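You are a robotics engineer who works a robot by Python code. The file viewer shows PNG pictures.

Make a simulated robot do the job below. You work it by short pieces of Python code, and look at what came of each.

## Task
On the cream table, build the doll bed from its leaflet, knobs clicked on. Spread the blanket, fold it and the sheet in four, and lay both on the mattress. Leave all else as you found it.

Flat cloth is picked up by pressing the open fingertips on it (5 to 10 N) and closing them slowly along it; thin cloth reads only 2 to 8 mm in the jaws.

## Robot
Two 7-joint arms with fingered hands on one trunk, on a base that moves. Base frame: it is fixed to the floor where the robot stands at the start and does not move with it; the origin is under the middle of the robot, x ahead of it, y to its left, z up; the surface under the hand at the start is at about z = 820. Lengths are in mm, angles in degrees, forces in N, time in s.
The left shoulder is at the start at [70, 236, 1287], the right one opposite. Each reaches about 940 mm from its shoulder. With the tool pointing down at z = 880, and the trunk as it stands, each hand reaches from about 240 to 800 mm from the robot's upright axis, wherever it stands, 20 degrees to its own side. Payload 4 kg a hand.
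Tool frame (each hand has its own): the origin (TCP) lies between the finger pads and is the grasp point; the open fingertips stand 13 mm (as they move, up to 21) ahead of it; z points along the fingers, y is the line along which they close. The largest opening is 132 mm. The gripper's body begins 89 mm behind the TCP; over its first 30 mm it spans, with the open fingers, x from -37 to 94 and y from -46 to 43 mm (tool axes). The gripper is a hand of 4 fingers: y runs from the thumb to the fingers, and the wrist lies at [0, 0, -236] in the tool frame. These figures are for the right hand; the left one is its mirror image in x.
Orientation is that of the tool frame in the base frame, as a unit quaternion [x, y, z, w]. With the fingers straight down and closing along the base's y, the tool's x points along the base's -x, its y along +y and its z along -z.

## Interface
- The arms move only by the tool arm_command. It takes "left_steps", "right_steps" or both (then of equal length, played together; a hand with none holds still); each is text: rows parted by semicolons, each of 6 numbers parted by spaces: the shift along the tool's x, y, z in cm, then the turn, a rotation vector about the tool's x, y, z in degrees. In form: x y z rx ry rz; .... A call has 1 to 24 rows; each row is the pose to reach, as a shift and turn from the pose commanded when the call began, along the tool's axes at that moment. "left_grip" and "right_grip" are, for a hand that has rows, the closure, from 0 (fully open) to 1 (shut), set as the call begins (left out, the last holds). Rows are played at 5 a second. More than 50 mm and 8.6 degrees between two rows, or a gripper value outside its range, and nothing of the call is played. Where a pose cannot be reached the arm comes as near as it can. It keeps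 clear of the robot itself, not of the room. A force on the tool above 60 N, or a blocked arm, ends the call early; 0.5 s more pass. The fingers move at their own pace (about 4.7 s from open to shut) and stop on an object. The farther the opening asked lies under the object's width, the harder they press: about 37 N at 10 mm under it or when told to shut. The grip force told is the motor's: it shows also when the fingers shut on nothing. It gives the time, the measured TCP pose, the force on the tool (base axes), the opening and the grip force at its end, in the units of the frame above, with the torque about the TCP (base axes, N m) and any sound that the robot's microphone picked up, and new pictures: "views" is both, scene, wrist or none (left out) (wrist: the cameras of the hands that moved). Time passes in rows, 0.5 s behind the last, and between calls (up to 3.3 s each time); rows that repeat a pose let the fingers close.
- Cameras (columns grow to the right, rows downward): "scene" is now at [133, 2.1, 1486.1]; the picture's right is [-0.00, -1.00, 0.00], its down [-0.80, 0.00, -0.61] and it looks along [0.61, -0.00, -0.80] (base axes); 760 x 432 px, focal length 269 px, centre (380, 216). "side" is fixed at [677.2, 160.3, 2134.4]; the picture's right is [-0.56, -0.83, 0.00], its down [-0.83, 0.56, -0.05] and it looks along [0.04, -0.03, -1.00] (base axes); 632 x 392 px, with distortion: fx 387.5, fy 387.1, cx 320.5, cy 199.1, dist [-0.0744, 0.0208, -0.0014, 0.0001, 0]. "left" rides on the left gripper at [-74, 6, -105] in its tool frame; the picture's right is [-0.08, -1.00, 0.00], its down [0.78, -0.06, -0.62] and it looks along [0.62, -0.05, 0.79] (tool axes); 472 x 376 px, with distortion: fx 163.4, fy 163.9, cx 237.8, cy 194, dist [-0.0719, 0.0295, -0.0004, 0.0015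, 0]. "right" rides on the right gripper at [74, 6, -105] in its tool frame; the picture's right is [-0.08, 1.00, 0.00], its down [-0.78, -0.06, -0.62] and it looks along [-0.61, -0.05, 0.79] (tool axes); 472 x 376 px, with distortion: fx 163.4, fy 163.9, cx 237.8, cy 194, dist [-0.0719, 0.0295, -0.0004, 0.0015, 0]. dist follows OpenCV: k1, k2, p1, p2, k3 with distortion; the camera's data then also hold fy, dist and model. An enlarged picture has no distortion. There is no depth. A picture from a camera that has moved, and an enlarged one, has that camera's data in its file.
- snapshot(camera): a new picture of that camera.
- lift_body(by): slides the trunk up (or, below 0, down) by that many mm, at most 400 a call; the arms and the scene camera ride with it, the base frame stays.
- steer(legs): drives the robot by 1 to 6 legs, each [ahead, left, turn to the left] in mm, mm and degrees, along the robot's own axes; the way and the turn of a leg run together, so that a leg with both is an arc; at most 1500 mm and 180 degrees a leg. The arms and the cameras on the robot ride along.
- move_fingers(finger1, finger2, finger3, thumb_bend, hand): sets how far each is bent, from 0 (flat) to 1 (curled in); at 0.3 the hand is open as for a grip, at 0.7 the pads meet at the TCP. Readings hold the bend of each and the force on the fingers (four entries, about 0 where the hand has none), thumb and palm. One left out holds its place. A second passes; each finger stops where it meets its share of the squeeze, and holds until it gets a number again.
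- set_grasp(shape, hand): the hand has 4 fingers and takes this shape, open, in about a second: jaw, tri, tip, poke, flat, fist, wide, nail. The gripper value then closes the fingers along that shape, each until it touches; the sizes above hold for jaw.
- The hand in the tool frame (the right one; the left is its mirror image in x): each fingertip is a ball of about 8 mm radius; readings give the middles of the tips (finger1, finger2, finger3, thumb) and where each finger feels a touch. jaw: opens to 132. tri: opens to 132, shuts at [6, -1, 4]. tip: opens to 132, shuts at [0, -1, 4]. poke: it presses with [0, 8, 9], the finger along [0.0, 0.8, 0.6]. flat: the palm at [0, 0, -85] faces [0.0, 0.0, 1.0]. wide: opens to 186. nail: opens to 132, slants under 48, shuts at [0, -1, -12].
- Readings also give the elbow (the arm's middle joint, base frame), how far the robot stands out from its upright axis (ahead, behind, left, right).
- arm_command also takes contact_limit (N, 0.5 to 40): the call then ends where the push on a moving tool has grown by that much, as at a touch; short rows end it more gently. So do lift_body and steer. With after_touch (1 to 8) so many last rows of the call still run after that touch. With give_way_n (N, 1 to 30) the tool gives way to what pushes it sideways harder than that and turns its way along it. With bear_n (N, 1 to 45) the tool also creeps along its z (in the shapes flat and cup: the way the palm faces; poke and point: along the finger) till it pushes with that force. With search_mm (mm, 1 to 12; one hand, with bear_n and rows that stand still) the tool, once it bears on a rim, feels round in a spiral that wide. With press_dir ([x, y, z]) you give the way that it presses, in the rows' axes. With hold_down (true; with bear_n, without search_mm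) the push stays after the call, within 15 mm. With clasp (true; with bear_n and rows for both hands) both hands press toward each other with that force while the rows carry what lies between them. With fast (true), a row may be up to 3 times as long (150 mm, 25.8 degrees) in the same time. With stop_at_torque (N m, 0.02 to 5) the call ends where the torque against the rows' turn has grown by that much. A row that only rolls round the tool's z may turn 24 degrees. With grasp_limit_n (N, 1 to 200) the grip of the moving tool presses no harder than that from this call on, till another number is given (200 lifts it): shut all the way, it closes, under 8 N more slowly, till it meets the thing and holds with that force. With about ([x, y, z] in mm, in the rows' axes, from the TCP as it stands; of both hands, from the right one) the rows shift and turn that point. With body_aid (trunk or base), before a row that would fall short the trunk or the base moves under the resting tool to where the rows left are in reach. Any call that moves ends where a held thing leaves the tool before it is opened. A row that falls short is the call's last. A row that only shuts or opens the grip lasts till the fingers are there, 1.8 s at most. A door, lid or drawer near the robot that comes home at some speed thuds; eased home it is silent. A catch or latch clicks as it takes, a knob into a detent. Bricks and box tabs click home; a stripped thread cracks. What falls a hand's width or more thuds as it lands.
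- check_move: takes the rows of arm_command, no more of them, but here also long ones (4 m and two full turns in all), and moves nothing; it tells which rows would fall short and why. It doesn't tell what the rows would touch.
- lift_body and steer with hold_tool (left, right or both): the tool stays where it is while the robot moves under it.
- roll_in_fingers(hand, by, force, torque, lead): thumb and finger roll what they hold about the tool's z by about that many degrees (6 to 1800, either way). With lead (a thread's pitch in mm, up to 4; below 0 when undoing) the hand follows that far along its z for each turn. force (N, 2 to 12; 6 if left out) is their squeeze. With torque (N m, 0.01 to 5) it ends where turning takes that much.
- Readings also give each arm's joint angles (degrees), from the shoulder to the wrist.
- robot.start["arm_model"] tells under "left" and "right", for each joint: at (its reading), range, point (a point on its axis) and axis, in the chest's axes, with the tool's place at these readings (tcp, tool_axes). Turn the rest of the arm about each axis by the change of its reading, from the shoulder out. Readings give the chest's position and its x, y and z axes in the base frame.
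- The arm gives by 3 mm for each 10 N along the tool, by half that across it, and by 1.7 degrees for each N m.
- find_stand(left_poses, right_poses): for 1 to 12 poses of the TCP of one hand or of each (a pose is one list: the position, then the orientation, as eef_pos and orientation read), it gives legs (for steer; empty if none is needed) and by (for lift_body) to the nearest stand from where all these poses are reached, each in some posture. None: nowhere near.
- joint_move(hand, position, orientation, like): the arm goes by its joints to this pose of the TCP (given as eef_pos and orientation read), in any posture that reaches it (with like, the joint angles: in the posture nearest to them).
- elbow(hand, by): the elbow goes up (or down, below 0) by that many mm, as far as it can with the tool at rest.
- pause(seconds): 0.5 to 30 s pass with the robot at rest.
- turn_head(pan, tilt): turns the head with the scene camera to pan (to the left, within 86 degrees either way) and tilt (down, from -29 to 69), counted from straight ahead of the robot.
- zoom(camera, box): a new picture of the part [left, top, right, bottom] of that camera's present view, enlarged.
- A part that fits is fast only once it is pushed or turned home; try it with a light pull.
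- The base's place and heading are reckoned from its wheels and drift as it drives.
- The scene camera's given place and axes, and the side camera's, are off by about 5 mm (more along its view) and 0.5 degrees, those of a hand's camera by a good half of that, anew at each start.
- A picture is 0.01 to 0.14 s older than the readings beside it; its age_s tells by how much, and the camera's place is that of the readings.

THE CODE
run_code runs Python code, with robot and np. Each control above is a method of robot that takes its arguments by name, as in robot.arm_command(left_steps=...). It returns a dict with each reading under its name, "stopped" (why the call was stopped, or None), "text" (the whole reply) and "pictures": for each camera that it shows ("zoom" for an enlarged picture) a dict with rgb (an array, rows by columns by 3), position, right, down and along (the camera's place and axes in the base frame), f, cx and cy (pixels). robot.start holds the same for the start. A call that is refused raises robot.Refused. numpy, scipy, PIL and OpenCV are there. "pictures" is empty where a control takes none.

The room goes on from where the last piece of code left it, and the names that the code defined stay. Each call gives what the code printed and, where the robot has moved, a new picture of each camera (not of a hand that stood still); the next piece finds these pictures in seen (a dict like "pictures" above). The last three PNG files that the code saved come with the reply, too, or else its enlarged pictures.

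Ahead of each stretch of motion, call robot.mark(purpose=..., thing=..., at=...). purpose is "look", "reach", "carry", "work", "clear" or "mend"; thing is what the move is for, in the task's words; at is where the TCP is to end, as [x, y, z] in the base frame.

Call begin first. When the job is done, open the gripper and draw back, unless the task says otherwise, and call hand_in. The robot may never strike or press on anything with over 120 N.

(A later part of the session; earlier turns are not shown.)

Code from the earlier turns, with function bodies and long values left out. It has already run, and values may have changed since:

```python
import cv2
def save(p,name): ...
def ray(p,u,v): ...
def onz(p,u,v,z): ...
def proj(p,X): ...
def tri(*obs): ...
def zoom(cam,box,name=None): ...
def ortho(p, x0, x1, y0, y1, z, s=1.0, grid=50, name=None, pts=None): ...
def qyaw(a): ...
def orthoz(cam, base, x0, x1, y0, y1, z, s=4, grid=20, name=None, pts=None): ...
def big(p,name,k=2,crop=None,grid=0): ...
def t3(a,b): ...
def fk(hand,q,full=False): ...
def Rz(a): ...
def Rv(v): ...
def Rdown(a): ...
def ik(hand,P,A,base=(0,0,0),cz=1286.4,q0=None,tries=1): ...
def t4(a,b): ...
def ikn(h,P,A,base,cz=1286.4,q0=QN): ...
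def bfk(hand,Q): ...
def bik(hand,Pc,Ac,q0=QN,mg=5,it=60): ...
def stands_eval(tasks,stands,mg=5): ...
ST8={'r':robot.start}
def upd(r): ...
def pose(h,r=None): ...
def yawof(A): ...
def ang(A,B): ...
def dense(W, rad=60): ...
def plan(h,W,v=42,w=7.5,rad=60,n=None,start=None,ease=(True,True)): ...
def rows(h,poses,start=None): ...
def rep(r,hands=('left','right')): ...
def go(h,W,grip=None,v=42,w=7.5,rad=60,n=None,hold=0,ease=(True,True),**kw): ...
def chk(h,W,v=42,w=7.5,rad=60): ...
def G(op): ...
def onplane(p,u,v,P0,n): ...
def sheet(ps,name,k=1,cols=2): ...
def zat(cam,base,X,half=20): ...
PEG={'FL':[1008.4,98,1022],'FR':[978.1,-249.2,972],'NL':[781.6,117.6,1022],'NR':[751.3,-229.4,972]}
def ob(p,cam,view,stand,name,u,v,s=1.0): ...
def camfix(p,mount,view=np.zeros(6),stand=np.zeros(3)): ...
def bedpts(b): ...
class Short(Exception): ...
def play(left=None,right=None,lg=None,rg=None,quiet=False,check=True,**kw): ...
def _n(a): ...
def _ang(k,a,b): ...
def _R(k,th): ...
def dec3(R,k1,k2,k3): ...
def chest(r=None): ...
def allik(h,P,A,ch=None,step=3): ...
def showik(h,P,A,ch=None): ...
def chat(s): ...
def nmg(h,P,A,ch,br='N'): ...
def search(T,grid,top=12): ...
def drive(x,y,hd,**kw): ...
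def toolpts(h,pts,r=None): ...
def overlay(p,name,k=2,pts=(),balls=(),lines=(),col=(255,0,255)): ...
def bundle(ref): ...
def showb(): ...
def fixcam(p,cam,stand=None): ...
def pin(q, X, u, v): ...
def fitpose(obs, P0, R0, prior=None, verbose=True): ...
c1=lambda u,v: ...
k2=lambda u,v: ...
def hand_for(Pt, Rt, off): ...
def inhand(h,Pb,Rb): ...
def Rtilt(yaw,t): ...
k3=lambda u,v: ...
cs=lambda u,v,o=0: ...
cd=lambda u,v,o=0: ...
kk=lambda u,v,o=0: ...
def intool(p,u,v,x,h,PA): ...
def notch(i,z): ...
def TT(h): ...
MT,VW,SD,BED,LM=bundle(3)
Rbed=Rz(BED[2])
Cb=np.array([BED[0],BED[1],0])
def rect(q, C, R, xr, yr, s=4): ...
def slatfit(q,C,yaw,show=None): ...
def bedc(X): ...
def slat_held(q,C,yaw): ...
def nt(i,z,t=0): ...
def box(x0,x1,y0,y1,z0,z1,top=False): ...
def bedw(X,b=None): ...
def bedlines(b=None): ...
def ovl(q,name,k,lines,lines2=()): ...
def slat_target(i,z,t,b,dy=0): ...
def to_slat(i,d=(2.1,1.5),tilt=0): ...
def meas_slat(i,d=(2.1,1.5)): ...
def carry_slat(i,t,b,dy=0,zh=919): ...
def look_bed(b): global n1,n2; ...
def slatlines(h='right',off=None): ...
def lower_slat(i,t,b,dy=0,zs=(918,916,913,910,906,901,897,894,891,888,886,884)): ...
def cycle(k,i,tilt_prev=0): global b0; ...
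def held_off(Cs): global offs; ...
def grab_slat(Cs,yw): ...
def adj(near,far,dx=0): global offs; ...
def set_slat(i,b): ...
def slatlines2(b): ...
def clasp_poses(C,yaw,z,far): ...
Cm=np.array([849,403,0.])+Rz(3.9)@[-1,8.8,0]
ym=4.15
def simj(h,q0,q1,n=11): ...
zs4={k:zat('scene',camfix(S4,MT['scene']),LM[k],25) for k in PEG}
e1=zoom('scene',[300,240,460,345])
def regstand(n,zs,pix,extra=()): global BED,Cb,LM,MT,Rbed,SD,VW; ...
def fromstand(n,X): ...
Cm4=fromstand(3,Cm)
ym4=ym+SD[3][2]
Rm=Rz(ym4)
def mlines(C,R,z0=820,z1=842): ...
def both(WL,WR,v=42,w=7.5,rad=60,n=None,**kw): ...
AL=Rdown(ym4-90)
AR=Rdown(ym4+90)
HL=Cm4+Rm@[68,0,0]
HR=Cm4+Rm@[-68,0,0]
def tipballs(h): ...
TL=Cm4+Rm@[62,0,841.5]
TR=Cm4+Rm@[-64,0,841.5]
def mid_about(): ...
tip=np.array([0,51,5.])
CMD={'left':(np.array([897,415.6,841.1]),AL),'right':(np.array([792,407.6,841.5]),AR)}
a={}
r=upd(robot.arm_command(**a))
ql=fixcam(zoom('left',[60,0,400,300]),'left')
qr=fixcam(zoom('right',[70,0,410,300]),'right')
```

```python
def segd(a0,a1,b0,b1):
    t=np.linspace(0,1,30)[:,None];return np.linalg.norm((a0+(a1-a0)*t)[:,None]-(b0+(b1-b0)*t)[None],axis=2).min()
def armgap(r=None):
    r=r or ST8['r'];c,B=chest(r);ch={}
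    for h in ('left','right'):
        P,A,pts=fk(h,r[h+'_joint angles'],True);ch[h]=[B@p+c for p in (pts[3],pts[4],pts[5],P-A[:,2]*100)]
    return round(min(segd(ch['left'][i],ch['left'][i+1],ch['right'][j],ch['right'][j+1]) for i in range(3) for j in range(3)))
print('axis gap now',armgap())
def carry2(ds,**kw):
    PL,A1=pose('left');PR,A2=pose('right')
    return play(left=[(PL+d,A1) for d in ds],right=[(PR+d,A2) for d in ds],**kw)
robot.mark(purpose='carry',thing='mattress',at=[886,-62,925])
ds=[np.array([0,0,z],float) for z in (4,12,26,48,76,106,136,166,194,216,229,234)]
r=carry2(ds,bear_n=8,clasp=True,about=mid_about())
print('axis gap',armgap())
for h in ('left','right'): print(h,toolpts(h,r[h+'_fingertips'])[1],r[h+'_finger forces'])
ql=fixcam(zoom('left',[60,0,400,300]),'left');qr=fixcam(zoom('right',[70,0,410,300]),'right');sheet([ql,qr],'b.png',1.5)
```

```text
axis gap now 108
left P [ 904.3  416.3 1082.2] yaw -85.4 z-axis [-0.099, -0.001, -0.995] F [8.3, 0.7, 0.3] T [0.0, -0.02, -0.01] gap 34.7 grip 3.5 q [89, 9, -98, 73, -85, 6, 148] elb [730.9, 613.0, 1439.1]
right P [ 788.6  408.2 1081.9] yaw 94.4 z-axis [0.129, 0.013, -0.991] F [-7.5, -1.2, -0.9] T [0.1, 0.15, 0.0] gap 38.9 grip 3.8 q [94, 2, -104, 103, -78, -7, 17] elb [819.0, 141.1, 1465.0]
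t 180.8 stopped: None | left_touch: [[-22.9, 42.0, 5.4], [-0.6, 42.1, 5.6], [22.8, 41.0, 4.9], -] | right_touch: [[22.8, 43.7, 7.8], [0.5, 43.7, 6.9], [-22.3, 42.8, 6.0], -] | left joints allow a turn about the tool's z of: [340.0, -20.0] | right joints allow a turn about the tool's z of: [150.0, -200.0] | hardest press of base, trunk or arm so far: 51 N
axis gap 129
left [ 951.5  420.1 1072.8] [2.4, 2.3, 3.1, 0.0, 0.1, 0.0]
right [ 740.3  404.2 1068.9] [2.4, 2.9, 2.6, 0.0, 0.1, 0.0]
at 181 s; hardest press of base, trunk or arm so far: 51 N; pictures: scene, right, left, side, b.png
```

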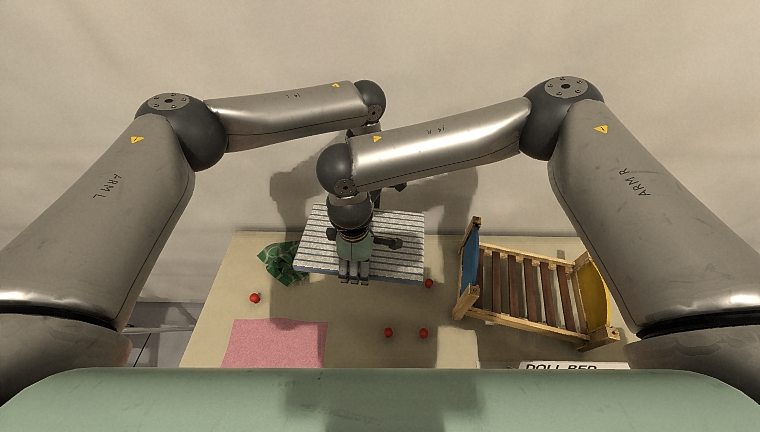

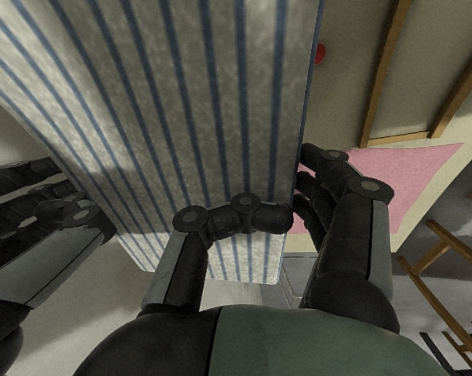

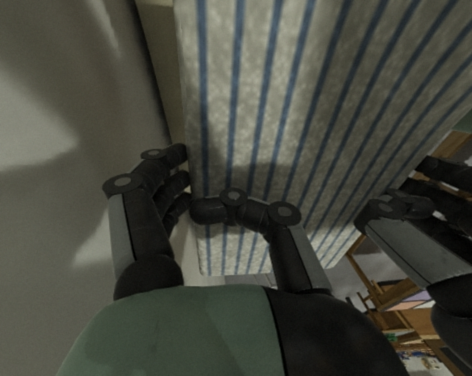

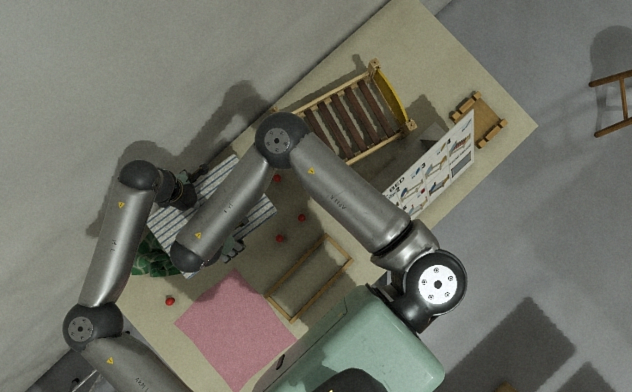

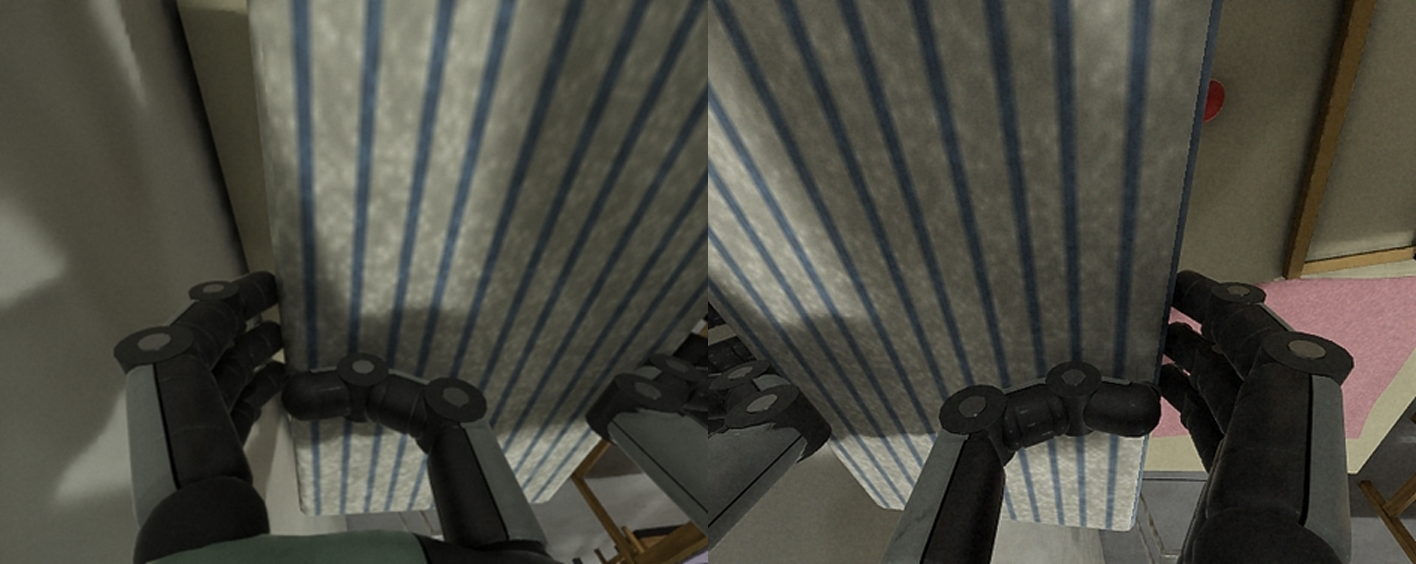

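```python
def wz(): return fixcam(zoom('left',[130,0,400,290]),'left'),fixcam(zoom('right',[70,0,340,290]),'right')
A1,A2=wz();sA=fixcam(zoom('scene',[280,190,440,300]),'scene')
r=upd(robot.pause(seconds=0.5));rep(r)
B1,B2=wz();sB=fixcam(zoom('scene',[280,190,440,300]),'scene')
def flow(a,b,pts):
    g=lambda p:cv2.cvtColor(np.ascontiguousarray(p['rgb']).astype(np.uint8),cv2.COLOR_RGB2GRAY)
    p1_,st,er=cv2.calcOpticalFlowPyrLK(g(a),g(b),np.array(pts,np.float32).reshape(-1,1,2),None,winSize=(41,41))
    return np.round(p1_.reshape(-1,2)-pts,2)
with np.printoptions(precision=2):
    print(flow(A1,B1,np.array([[150,30],[250,30],[380,60],[200,180],[165,345]],float)).tolist())
    print(flow(A2,B2,np.array([[330,30],[220,30],[100,60],[280,180],[310,355]],float)).tolist())
Cq=np.array([846.5,412,0.]);ovl(sB,'a.png',2,mlines(Cq,Rm,1054,1082))
sheet([ovl(B1,None,1.5,mlines(Cq,Rm,1054,1082)),ovl(B2,None,1.5,mlines(Cq,Rm,1054,1082))],'b.png')
```

```text
left P [ 904.3  416.4 1081.8] yaw -85.4 z-axis [-0.099, -0.001, -0.995] F [7.6, 0.6, 0.0] T [0.01, -0.07, -0.01] gap 35.2 grip 3.3 q [90, 9, -100, 73, -83, 7, 148] elb [731.9, 612.0, 1444.1]
right P [ 788.5  408.1 1082.4] yaw 94.4 z-axis [0.129, 0.013, -0.991] F [-7.3, -1.2, -0.9] T [0.09, 0.13, 0.01] gap 38.9 grip 4.0 q [94, 2, -104, 103, -78, -7, 17] elb [819.1, 141.0, 1465.8]
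t 181.3 stopped: None | left_mean force: [8.19, 0.77, -0.1] | left_touch: [[-24.0, 42.1, 6.9], [-0.2, 41.7, 5.3], [22.8, 42.1, 5.6], -] | right_mean force: [-7.68, -1.26, -0.91] | right_touch: [[22.7, 44.6, 6.9], [-0.6, 44.3, 7.3], [-23.0, 42.1, 5.7], -] | hardest press of base, trunk or arm so far: 51 N
[[-0.03, -0.11], [0.06, -0.21], [0.75, -0.35], [0.03, -0.03], [0.1, 0.03]]
[[-0.68, -0.25], [-0.51, 0.65], [0.36, -0.03], [-0.18, -0.27], [-0.02, -0.08]]
at 181 s; hardest press of base, trunk or arm so far: 51 N; pictures: scene, side, a.png, b.png
```

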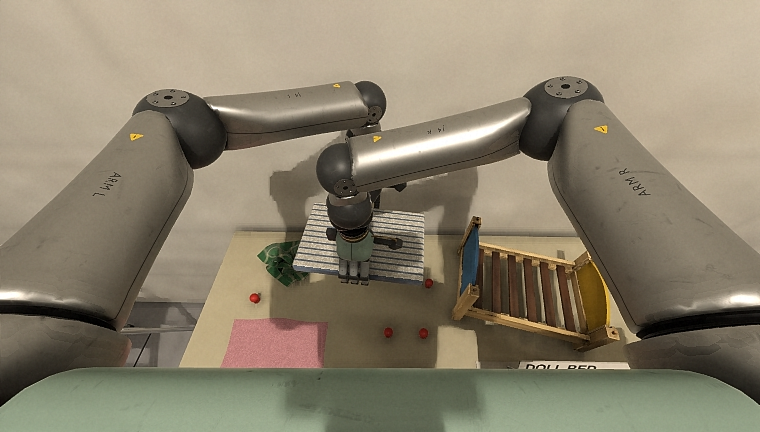

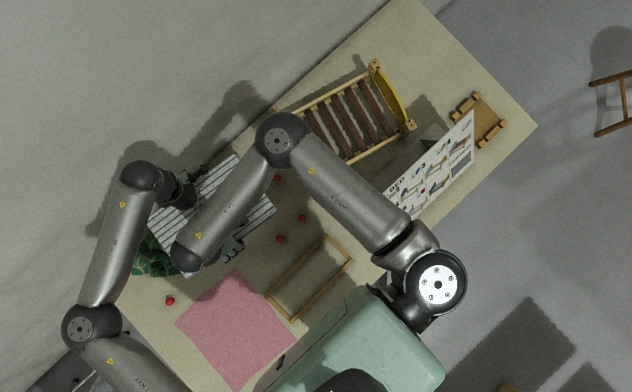

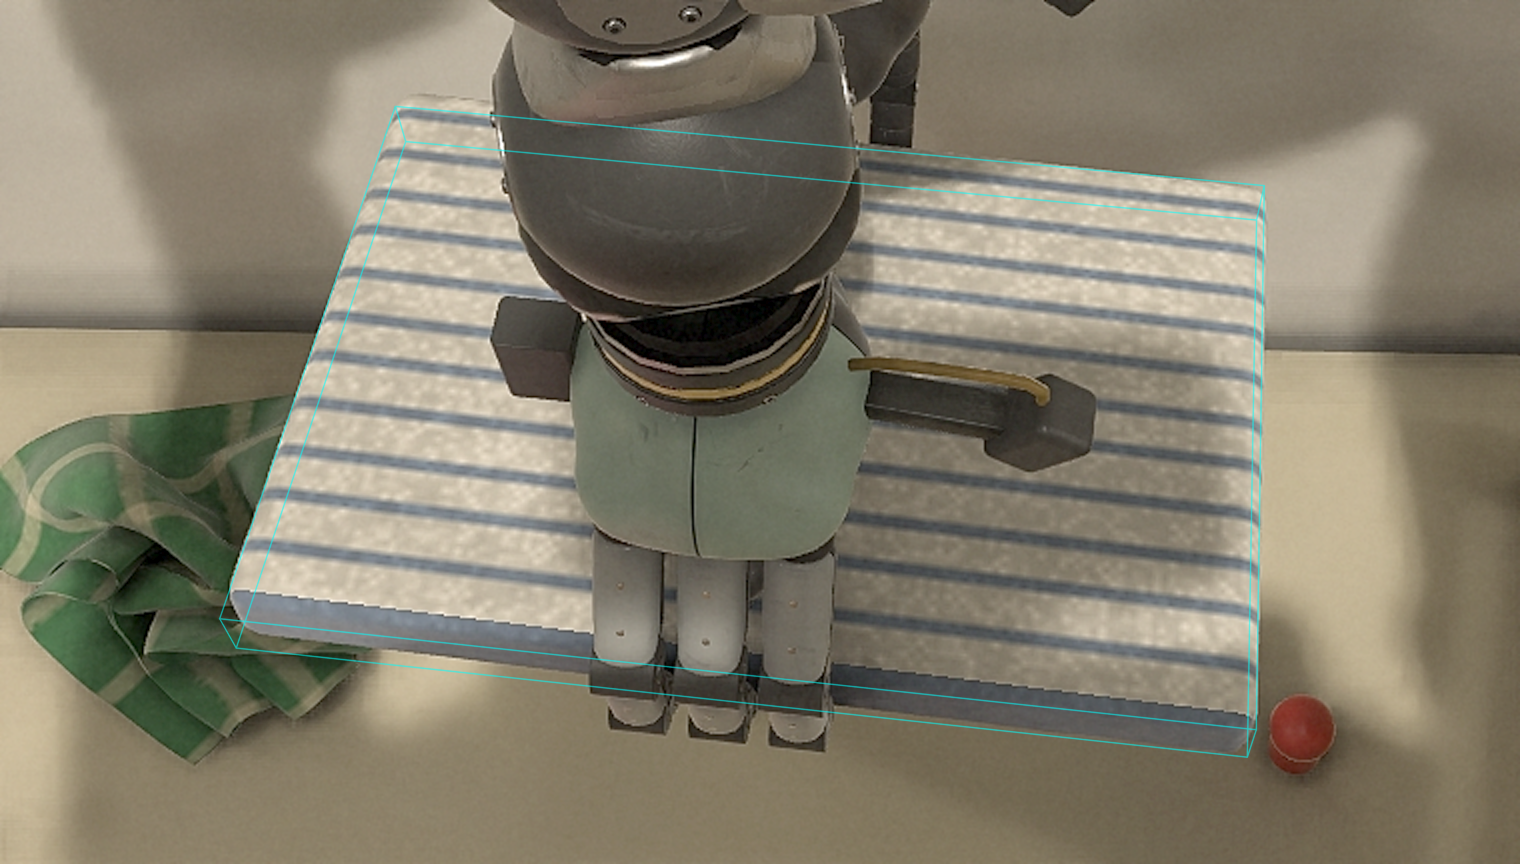

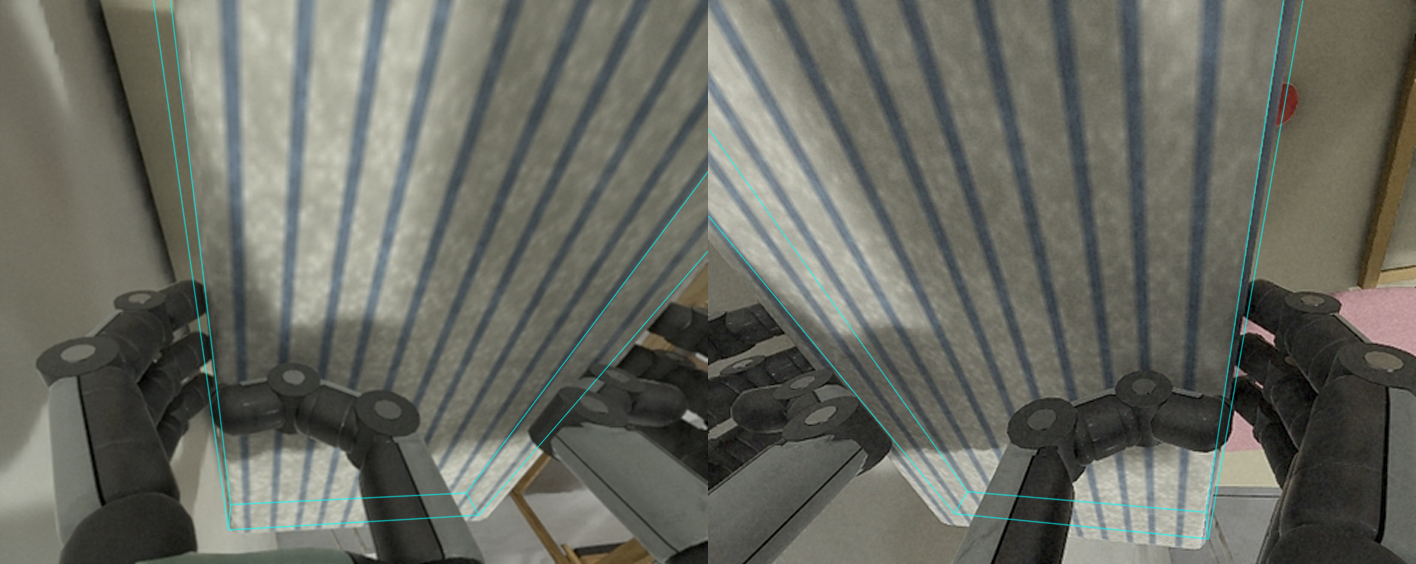

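```python
Cq=np.array([848,412,0.]);c=ST8['r']['robot x, y, heading'];dth=BED[2]-ym4
nb_=Cb+Rz(dth)@(np.array([c[0],c[1],0])-Cq);print(nb_,c[2]+dth)
mat_in=inhand('right',Cq+[0,0,1069],Rm)
robot.mark(purpose='carry',thing='mattress',at=[830,-58,930])
r=drive(nb_[0],nb_[1],c[2]+dth)
S5=r['pictures']['scene']
zs5={k:zat('scene',camfix(S5,MT['scene']),LM[k],25) for k in PEG}
sB=fixcam(zoom('scene',[270,180,450,320]),'scene')
def matpose():
    P,A=pose('right');return P+A@mat_in[0],A@mat_in[1]
def mlines2(C,R): return [(C+R@a,C+R@b) for a,b in box(-101,101,-155,155,-10,10)]
ovl(sB,'a.png',2,bedlines(),mlines2(*matpose()))
dB=fixcam(zoom('side',[250,40,450,210]),'side',0);ovl(dB,'b.png',2,bedlines(),mlines2(*matpose()))
print(bedc(matpose()[0]))
```

```text
[ 394.  -127.2    0. ] 2.6218530738591905
left P [ 941.8  -65.3 1081.8] yaw -93.1 z-axis [-0.097, 0.013, -0.995] F [7.6, -0.1, -0.1] T [-0.05, -0.09, 0.0] gap 35.4 grip 4.1 q [90, 9, -100, 73, -83, 7, 148] elb [797.0, 153.2, 1444.1]
right P [ 826.2  -58.2 1082.3] yaw 86.7 z-axis [0.131, -0.002, -0.991] F [-7.7, -0.1, -0.9] T [0.1, 0.06, 0.02] gap 39.1 grip 4.1 q [94, 2, -104, 103, -78, -7, 17] elb [821.1, -325.8, 1465.9]
t 184.4 stopped: None | left_touch: [[-23.1, 42.4, 5.9], [-0.7, 42.3, 5.3], [22.4, 40.8, 5.1], -] | right_touch: [[23.1, 44.1, 6.7], [0.0, 43.5, 6.1], [-23.3, 41.9, 5.3], -] | hardest press of base, trunk or arm so far: 51 N
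[392.5, -129.1, 2.5] [398.4, -127.9, 1452.0]
[  -0.6   -0.4 1069. ]
at 184 s; hardest press of base, trunk or arm so far: 51 N; pictures: scene, right, left, side, a.png, b.png
```

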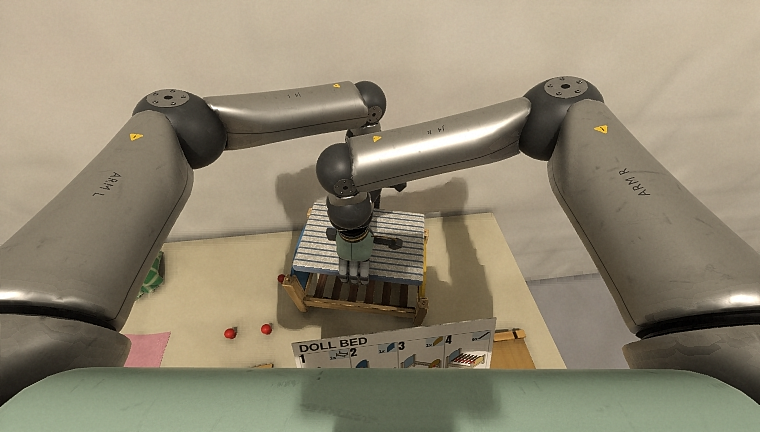

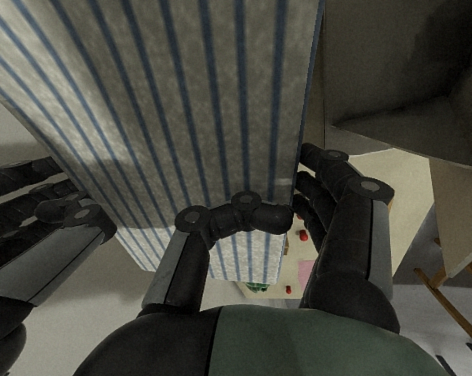

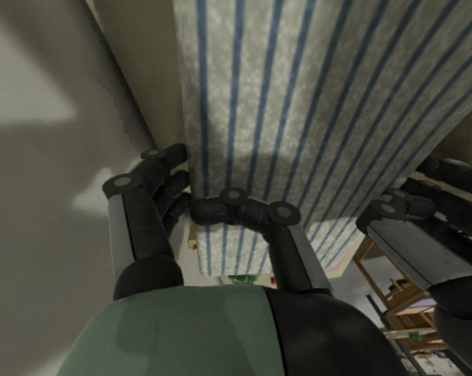

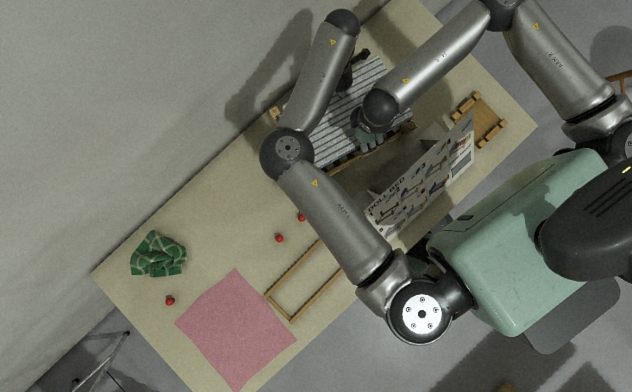

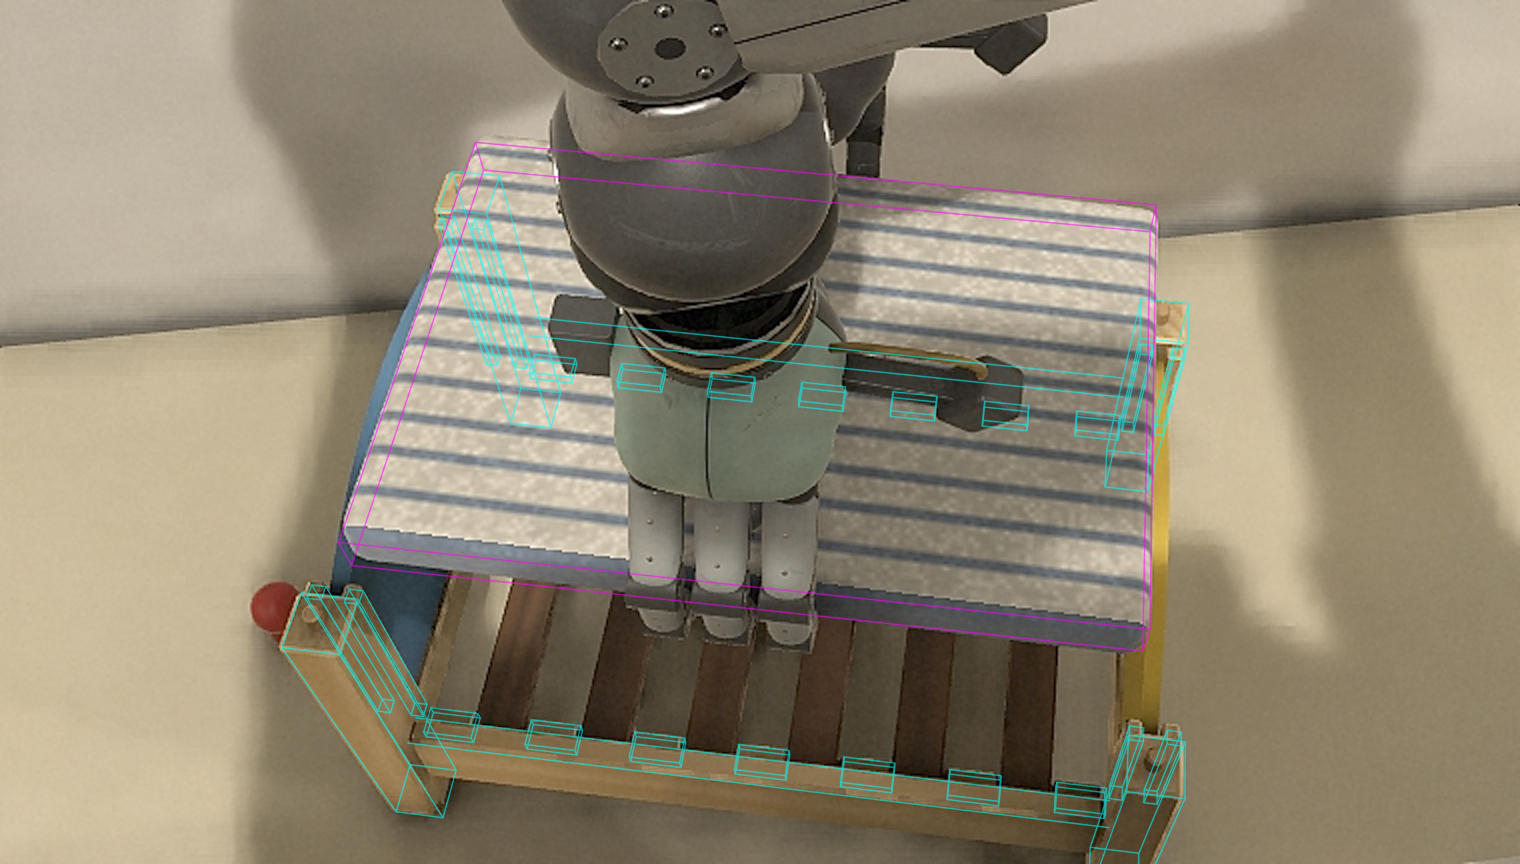

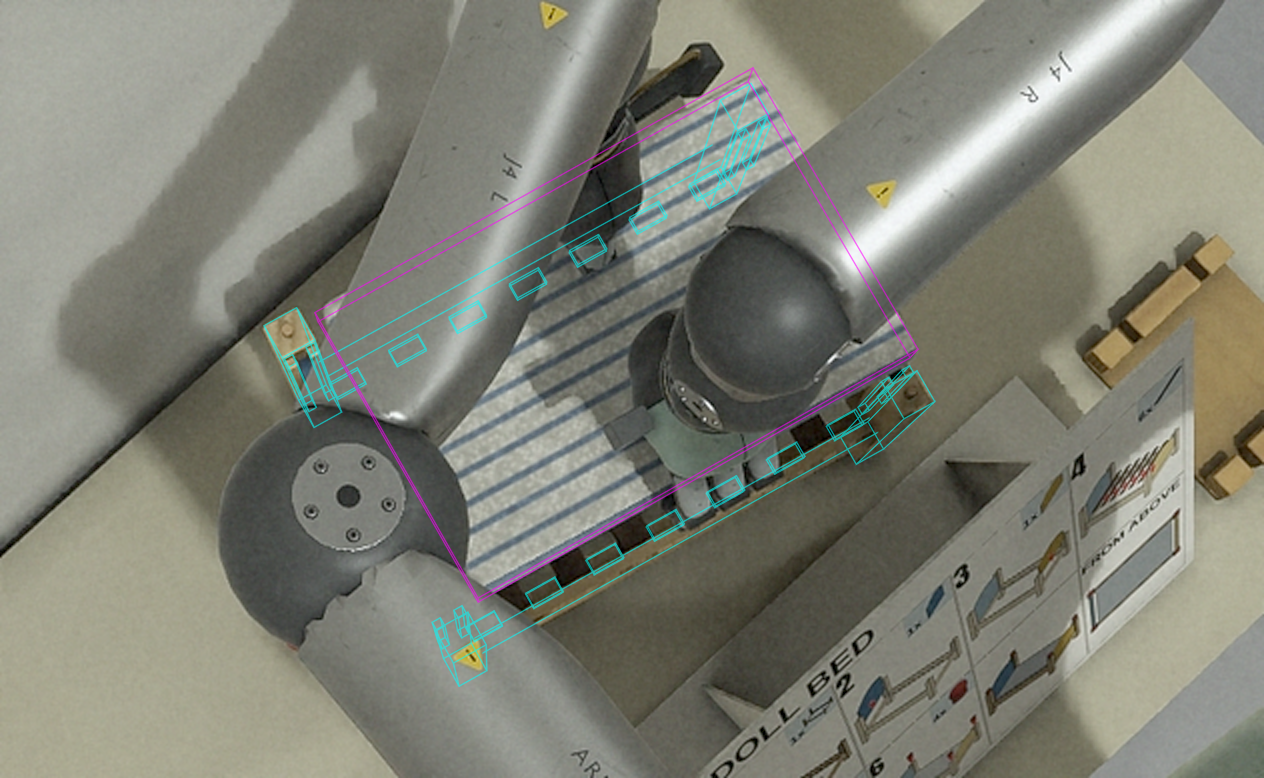

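```python
def carry2(ds,rs,**kw):
    a={}
    for h in ('left','right'):
        P,A=pose(h);a[h+'_steps']='; '.join(' '.join('%.3f'%x for x in np.r_[A.T@d/10,A.T@w]) for d,w in zip(ds,rs))
    t=robot.check_move(**a)['text']
    if 'would fall short' in t: raise Short(t)
    r=upd(robot.arm_command(**a,**kw));rep(r);return r
zs=np.array([4,12,26,46,68,90,108,120,125.])
r=carry2([Rbed@[0.6*z/125,0.4*z/125,-z] for z in zs],[Rbed@[-2.2*z/125,0,0] for z in zs],bear_n=8,clasp=True,about=mid_about())
print('axis gap',armgap())
mat_in=(mat_in[0],mat_in[1]@Rv([2.4,0,0]))
for h in ('left','right'): print(h,bedc(toolpts(h,r[h+'_fingertips'])[1]))
sB=fixcam(zoom('scene',[275,200,445,330]),'scene');ovl(sB,'a.png',2,bedlines(),mlines2(*matpose()))
dB=fixcam(zoom('side',[255,50,430,200]),'side',0);ovl(dB,'b.png',2,bedlines(),mlines2(*matpose()))
```

```text
left P [942.5 -64.  957. ] yaw -93.3 z-axis [-0.103, -0.028, -0.994] F [7.7, -0.6, 0.2] T [0.04, -0.06, -0.01] gap 35.2 grip 3.5 q [78, 7, -105, 62, -72, 2, 140] elb [788.9, 138.0, 1370.0]
right P [827.1 -56.7 957.4] yaw 86.7 z-axis [0.129, -0.037, -0.991] F [-7.4, -0.2, -0.6] T [0.1, 0.11, 0.0] gap 38.9 grip 4.2 q [81, -2, -114, 90, -69, -16, 9] elb [811.0, -299.9, 1387.9]
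t 186.7 stopped: None | left_touch: [[-22.4, 41.8, 5.9], [0.2, 42.5, 4.9], [23.1, 42.2, 5.1], -] | right_touch: [[23.1, 43.9, 6.5], [0.3, 44.0, 6.9], [-22.7, 43.8, 5.9], -] | left joints allow a turn about the tool's z of: [340.0, -40.0] | right joints allow a turn about the tool's z of: [170.0, -200.0] | hardest press of base, trunk or arm so far: 51 N
axis gap 120
left [103.5   1.8 947.5]
right [-107.8    0.1  944.4]
at 187 s; hardest press of base, trunk or arm so far: 51 N; pictures: scene, right, left, side, a.png, b.png
```

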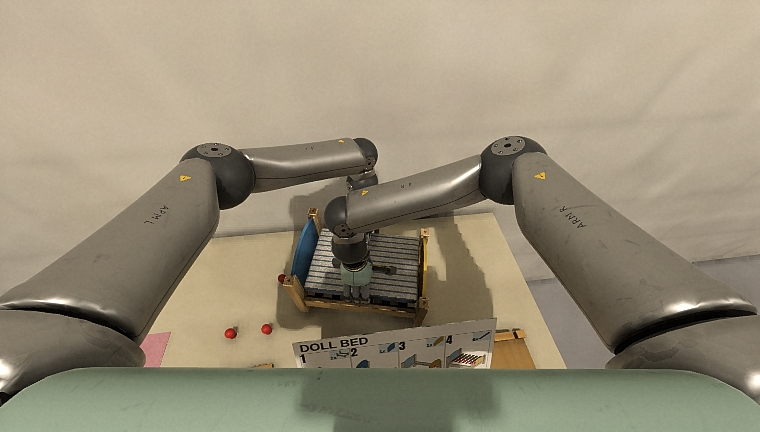

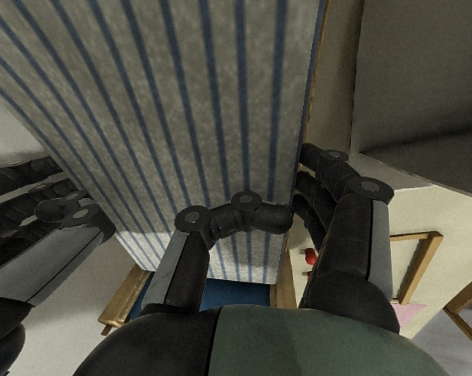

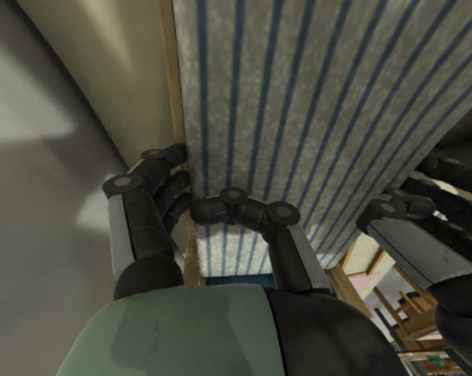

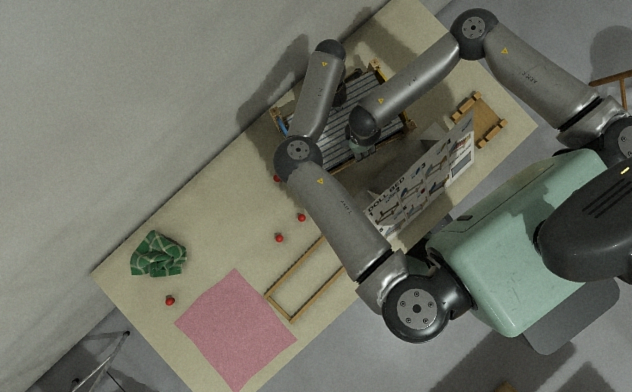

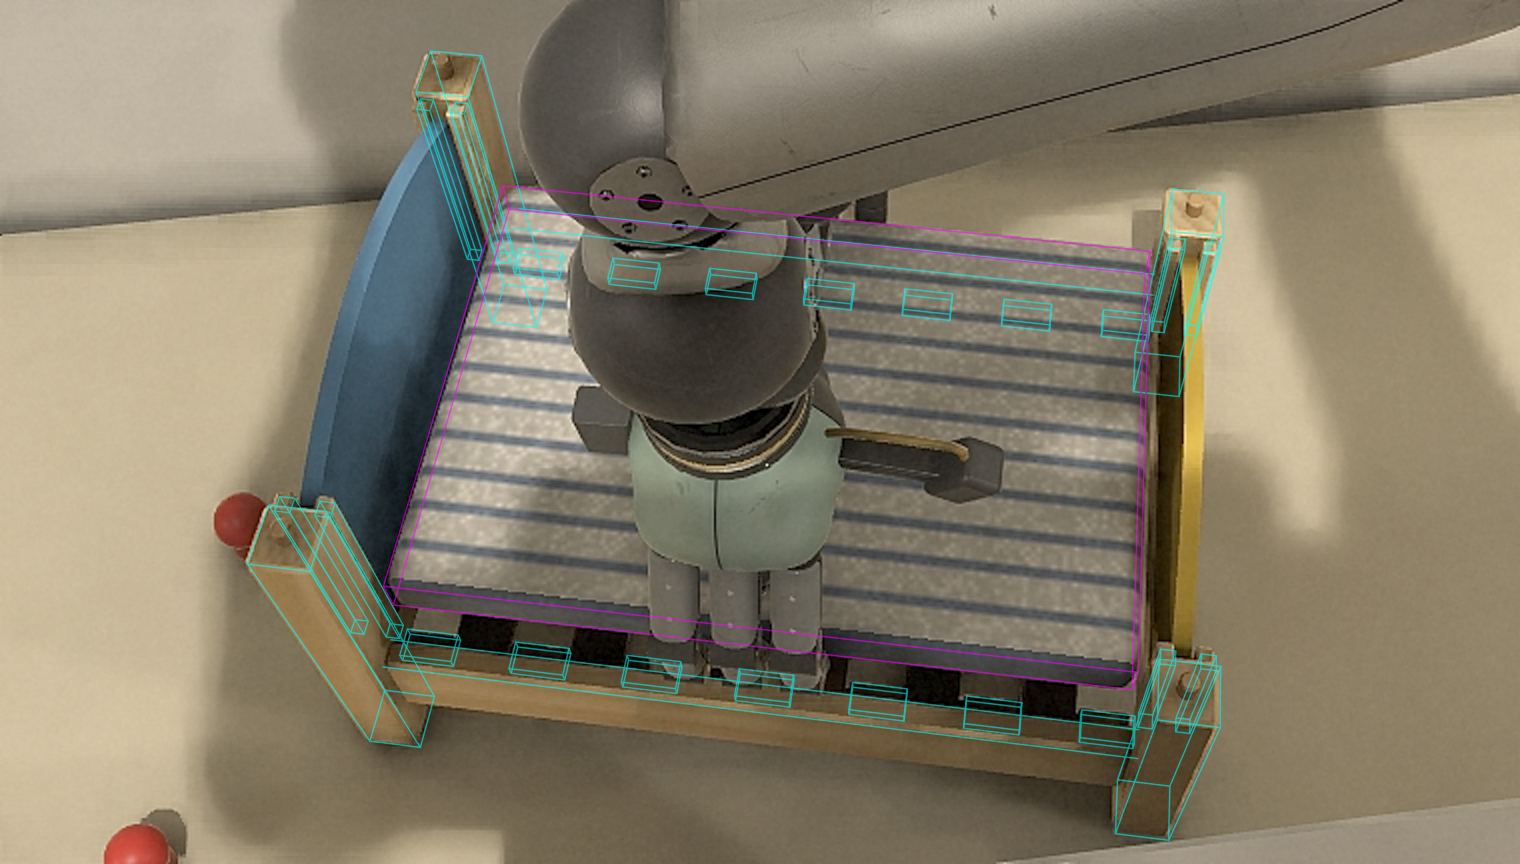

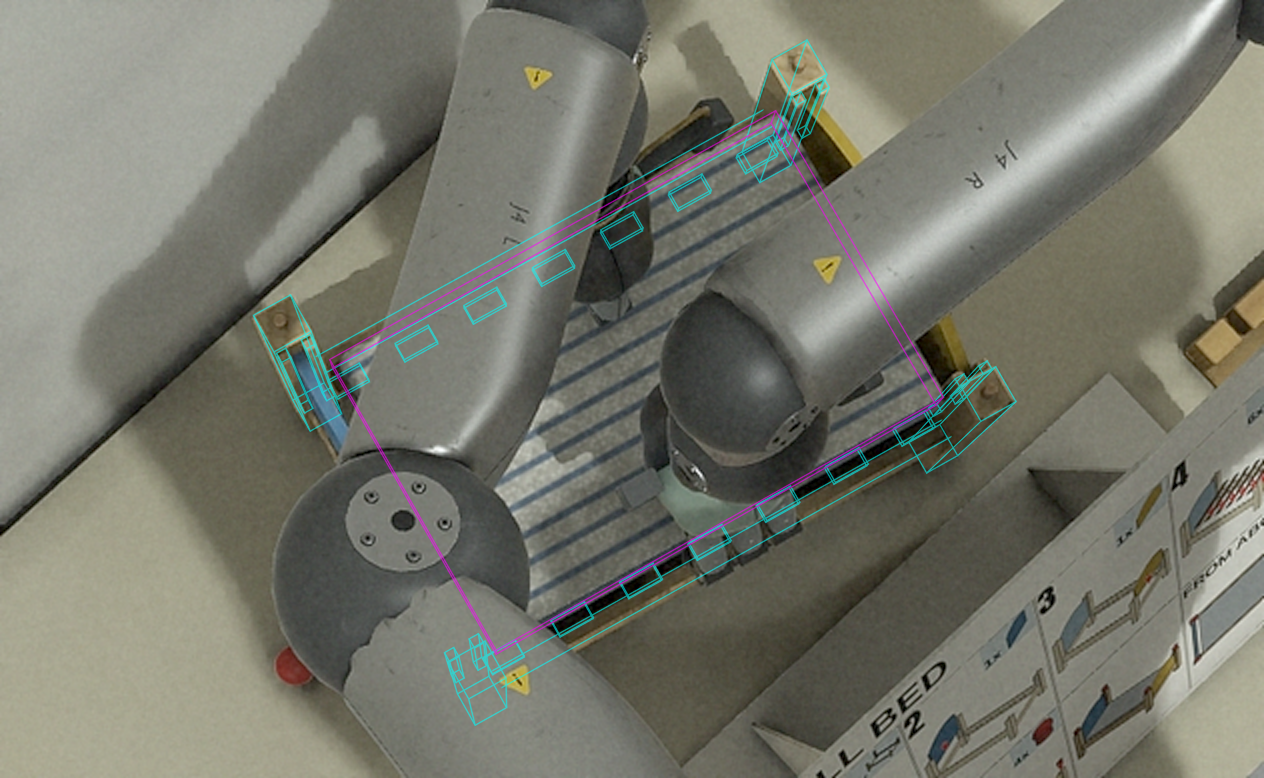

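```python
PR,AR=pose('right')
robot.mark(purpose='carry',thing='mattress',at=(PR+[0,0,-26]).round().tolist())
ds=[np.array([0,0,-z],float) for z in (5,12,19,24,26)]
r=carry2(ds,[np.zeros(3)]*len(ds),bear_n=8,clasp=True,about=mid_about(),views='both')
print(armgap())
for h in ('left','right'):
    print(h,[bedc(p).round(1).tolist() for p in toolpts(h,r[h+'_fingertips'][:3])])
print(matpose()[0])
```

```text
left P [942.  -64.2 930.9] yaw -93.1 z-axis [-0.102, -0.028, -0.994] F [8.8, -0.5, 0.1] T [0.01, -0.06, 0.0] gap 34.7 grip 4.8 q [75, 5, -106, 58, -70, 2, 138] elb [786.2, 129.0, 1354.9]
right P [827.  -57.  930.5] yaw 86.8 z-axis [0.129, -0.04, -0.991] F [-8.4, 0.0, -0.6] T [0.08, 0.13, 0.0] gap 38.6 grip 4.5 q [79, -3, -116, 86, -67, -17, 6] elb [806.9, -296.2, 1370.0]
t 188.2 stopped: None | left_touch: [[-23.0, 41.5, 5.5], [0.3, 41.6, 6.0], [22.7, 42.1, 5.0], -] | right_touch: [[22.9, 43.4, 7.2], [0.5, 44.4, 7.0], [-23.9, 44.0, 6.1], -] | left joints allow a turn about the tool's z of: [330.0, -40.0] | right joints allow a turn about the tool's z of: [170.0, -200.0] | hardest press of base, trunk or arm so far: 51 N
118
left [[103.4, -20.7, 921.3], [103.0, 1.7, 921.4], [103.1, 24.3, 920.4]]
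right [[-108.2, -23.5, 918.9], [-107.9, -0.3, 917.5], [-108.1, 22.9, 916.8]]
[886.5 -61.5 917.2]
at 188 s; hardest press of base, trunk or arm so far: 51 N; pictures: scene, right, left, side
```

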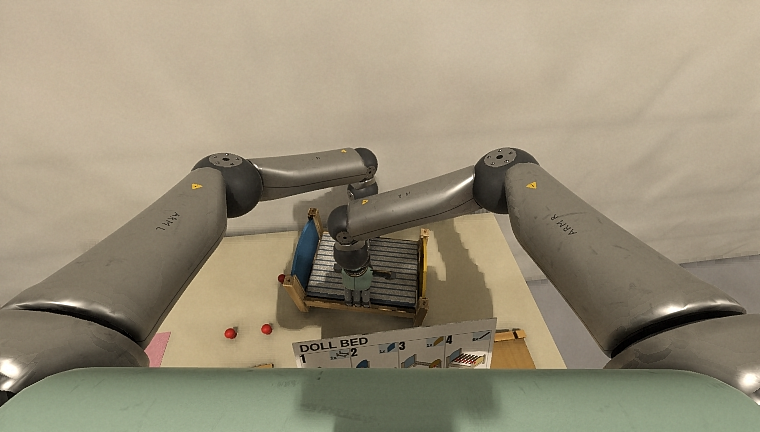

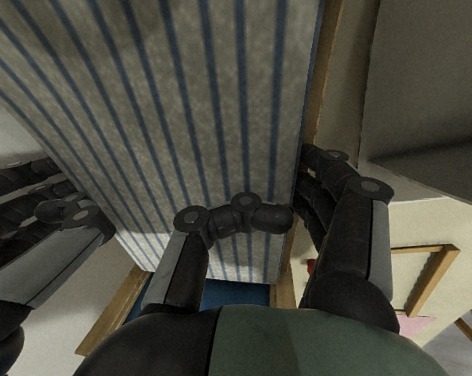

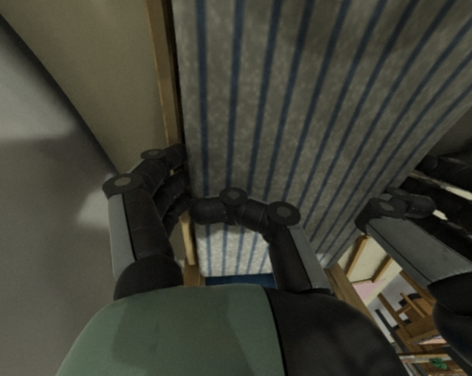

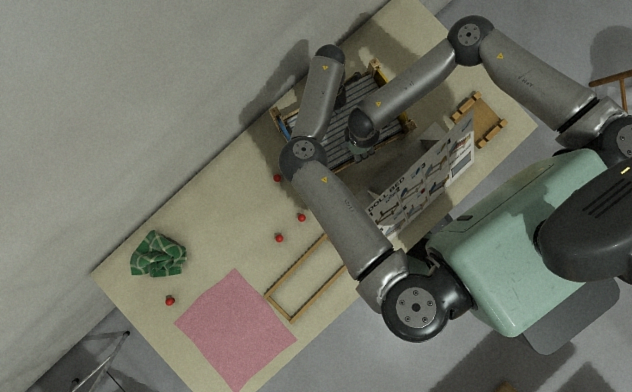

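```python
import time
for k in ['ka','kb','kc','kd','FL','NL','FR','NR']: print(k,np.round(LM[k],1))
def best_yaw(h,P,ch,yaws):
    return [int(nmg(h,np.array(P,float),Rdown(y),ch)) for y in yaws]
t0=time.time()
for s in [(332,152,-10,1452),(340,200,0,1452),(340,150,0,1452)]:
    ch=chat(s);print(s)
    yr=[-90,-60,-30,0,30,60,90];yl=[90,120,150,180,210,240,270]
    for k,dz in (('kb',0),('kc',0),('FR',15),('NR',15),('FR',120),('NR',150)):
        print(' R',k,dz,best_yaw('right',LM[k]+[0,0,dz],ch,yr))
    for k,dz in (('ka',0),('kd',0),('FL',15),('NL',15),('FL',70),('NL',70)):
        print(' L',k,dz,best_yaw('left',LM[k]+[0,0,dz],ch,yl))
print(time.time()-t0)
```

```text
ka [695.4 311.9 843.2]
kb [712.3 212.1 843.5]
kc [867.8 208.9 844.6]
kd [717.4 735.5 844.9]
FL [1010.6  103.  1031. ]
NL [ 785.2  118.2 1031. ]
FR [ 987.3 -242.1  981.1]
NR [ 762.  -226.9  981.1]
(332, 152, -10, 1452)
 R kb 0 [13, 13, 13, 13, 13, 13, 13]
 R kc 0 [-1, -1, -1, -1, -1, -1, -1]
 R FR 15 [-1, -1, -1, -1, -1, -1, -1]
 R NR 15 [23, 23, 23, 23, 23, 23, 23]
 R FR 120 [12, 12, 12, 12, 12, 12, 12]
 R NR 150 [16, 16, 16, 16, 16, 16, 16]
 L ka 0 [32, 32, 32, 32, 32, 32, 24]
 L kd 0 [47, 47, 47, 47, 47, 47, 47]
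 L FL 15 [18, 18, 18, 18, 18, 18, 18]
 L NL 15 [24, 24, 24, 24, 24, 16, 10]
 L FL 70 [17, 17, 17, 17, 17, 17, 17]
 L NL 70 [23, 23, 23, 23, 23, 12, 13]
(340, 200, 0, 1452)
 R kb 0 [13, 24, 24, 24, 24, 24, 24]
 R kc 0 [19, 19, 19, 19, 19, 19, 19]
 R FR 15 [21, 21, 21, 21, 21, 21, 21]
 R NR 15 [21, 21, 21, 21, 21, 21, 21]
 R FR 120 [15, 15, 15, 15, 15, 15, 15]
 R NR 150 [6, 6, 6, 6, 6, 6, 6]
 L ka 0 [28, 28, 28, 28, 28, 28, 18]
 L kd 0 [39, 39, 39, 39, 39, 39, 39]
 L FL 15 [-1, -1, -1, -1, -1, -1, -1]
 L NL 15 [18, 18, 18, 18, 18, 17, 7]
 L FL 70 [-1, -1, -1, -1, -1, -1, -1]
 L NL 70 [19, 19, 19, 19, 19, 16, 9]
(340, 150, 0, 1452)
 R kb 0 [12, 19, 19, 19, 19, 19, 19]
 R kc 0 [8, 8, 8, 8, 8, 8, 8]
 R FR 15 [21, 21, 21, 21, 21, 21, 21]
 R NR 15 [21, 21, 21, 21, 21, 21, 21]
 R FR 120 [16, 16, 16, 16, 16, 16, 16]
 R NR 150 [9, 9, 9, 9, 9, 9, 9]
 L ka 0 [29, 29, 29, 29, 29, 29, 22]
 L kd 0 [40, 40, 40, 40, 40, 40, 40]
 L FL 15 [-1, -1, -1, -1, -1, -1, -1]
 L NL 15 [24, 24, 24, 24, 24, 18, 9]
 L FL 70 [3, 3, 3, 3, 3, 3, 3]
 L NL 70 [24, 24, 24, 24, 24, 16, 11]
0.3762807846069336
at 188 s; hardest press of base, trunk or arm so far: 51 N; pictures: none, as the robot has not moved
```

```python
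grid=[(x,y,hd,1452) for y in range(60,330,30) for x in (round(392-0.158*(y+129)),) for hd in (-20,-15,-10,-5,0,5,10)]
R0=Rdown(0);L0=Rdown(180)
def TT(rk,rp,lk,lp):
    T=[]
    for k in rk: T+=[('right',LM[k],R0),('right',np.r_[LM[k][:2],1060],R0)]
    for k in rp: T+=[('right',LM[k]+[0,0,15],R0),('right',np.r_[LM[k][:2],1075],R0)]
    for k in lk: T+=[('left',LM[k],L0),('left',np.r_[LM[k][:2],1060],L0)]
    for k in lp: T+=[('left',LM[k]+[0,0,15],L0),('left',np.r_[LM[k][:2],1085],L0)]
    return T
print('A');o=search(TT(['kb','kc'],['FR','NR'],['ka','kd'],['FL','NL']),grid,6)
print('B');o=search(TT(['kb','kc','ka'],['FR','NR','FL'],['kd'],['NL']),grid,6)
print('C');o=search(TT(['kb','ka'],['FR','NR'],['kc','kd'],['FL','NL']),grid,6)
print('D');o=search(TT(['kb','ka','kc'],['FR','NR','NL'],['kd'],['FL']),grid,6)
```

```text
A
3.7 (362, 60, 10, 1452) [17, 16, 11, 17, 24, 18, 20, 11, 31, 14, 36, 14, 4, 6, 26, 26]
1 feasible
B
1.7 (362, 60, 10, 1452) [17, 16, 11, 17, 2, 5, 24, 18, 20, 11, 20, 20, 36, 14, 26, 26]
1.6 (357, 90, 10, 1452) [20, 20, 18, 22, 9, 8, 23, 17, 21, 2, 20, 20, 36, 15, 22, 23]
2 feasible
C
1.7 (362, 60, 10, 1452) [17, 16, 2, 5, 24, 18, 20, 11, 29, 23, 36, 14, 4, 6, 26, 26]
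1 feasible
D
1.7 (362, 60, 10, 1452) [17, 16, 2, 5, 11, 17, 24, 18, 20, 11, 24, 26, 36, 14, 4, 6]
1 feasible
at 188 s; hardest press of base, trunk or arm so far: 51 N; pictures: none, as the robot has not moved
```

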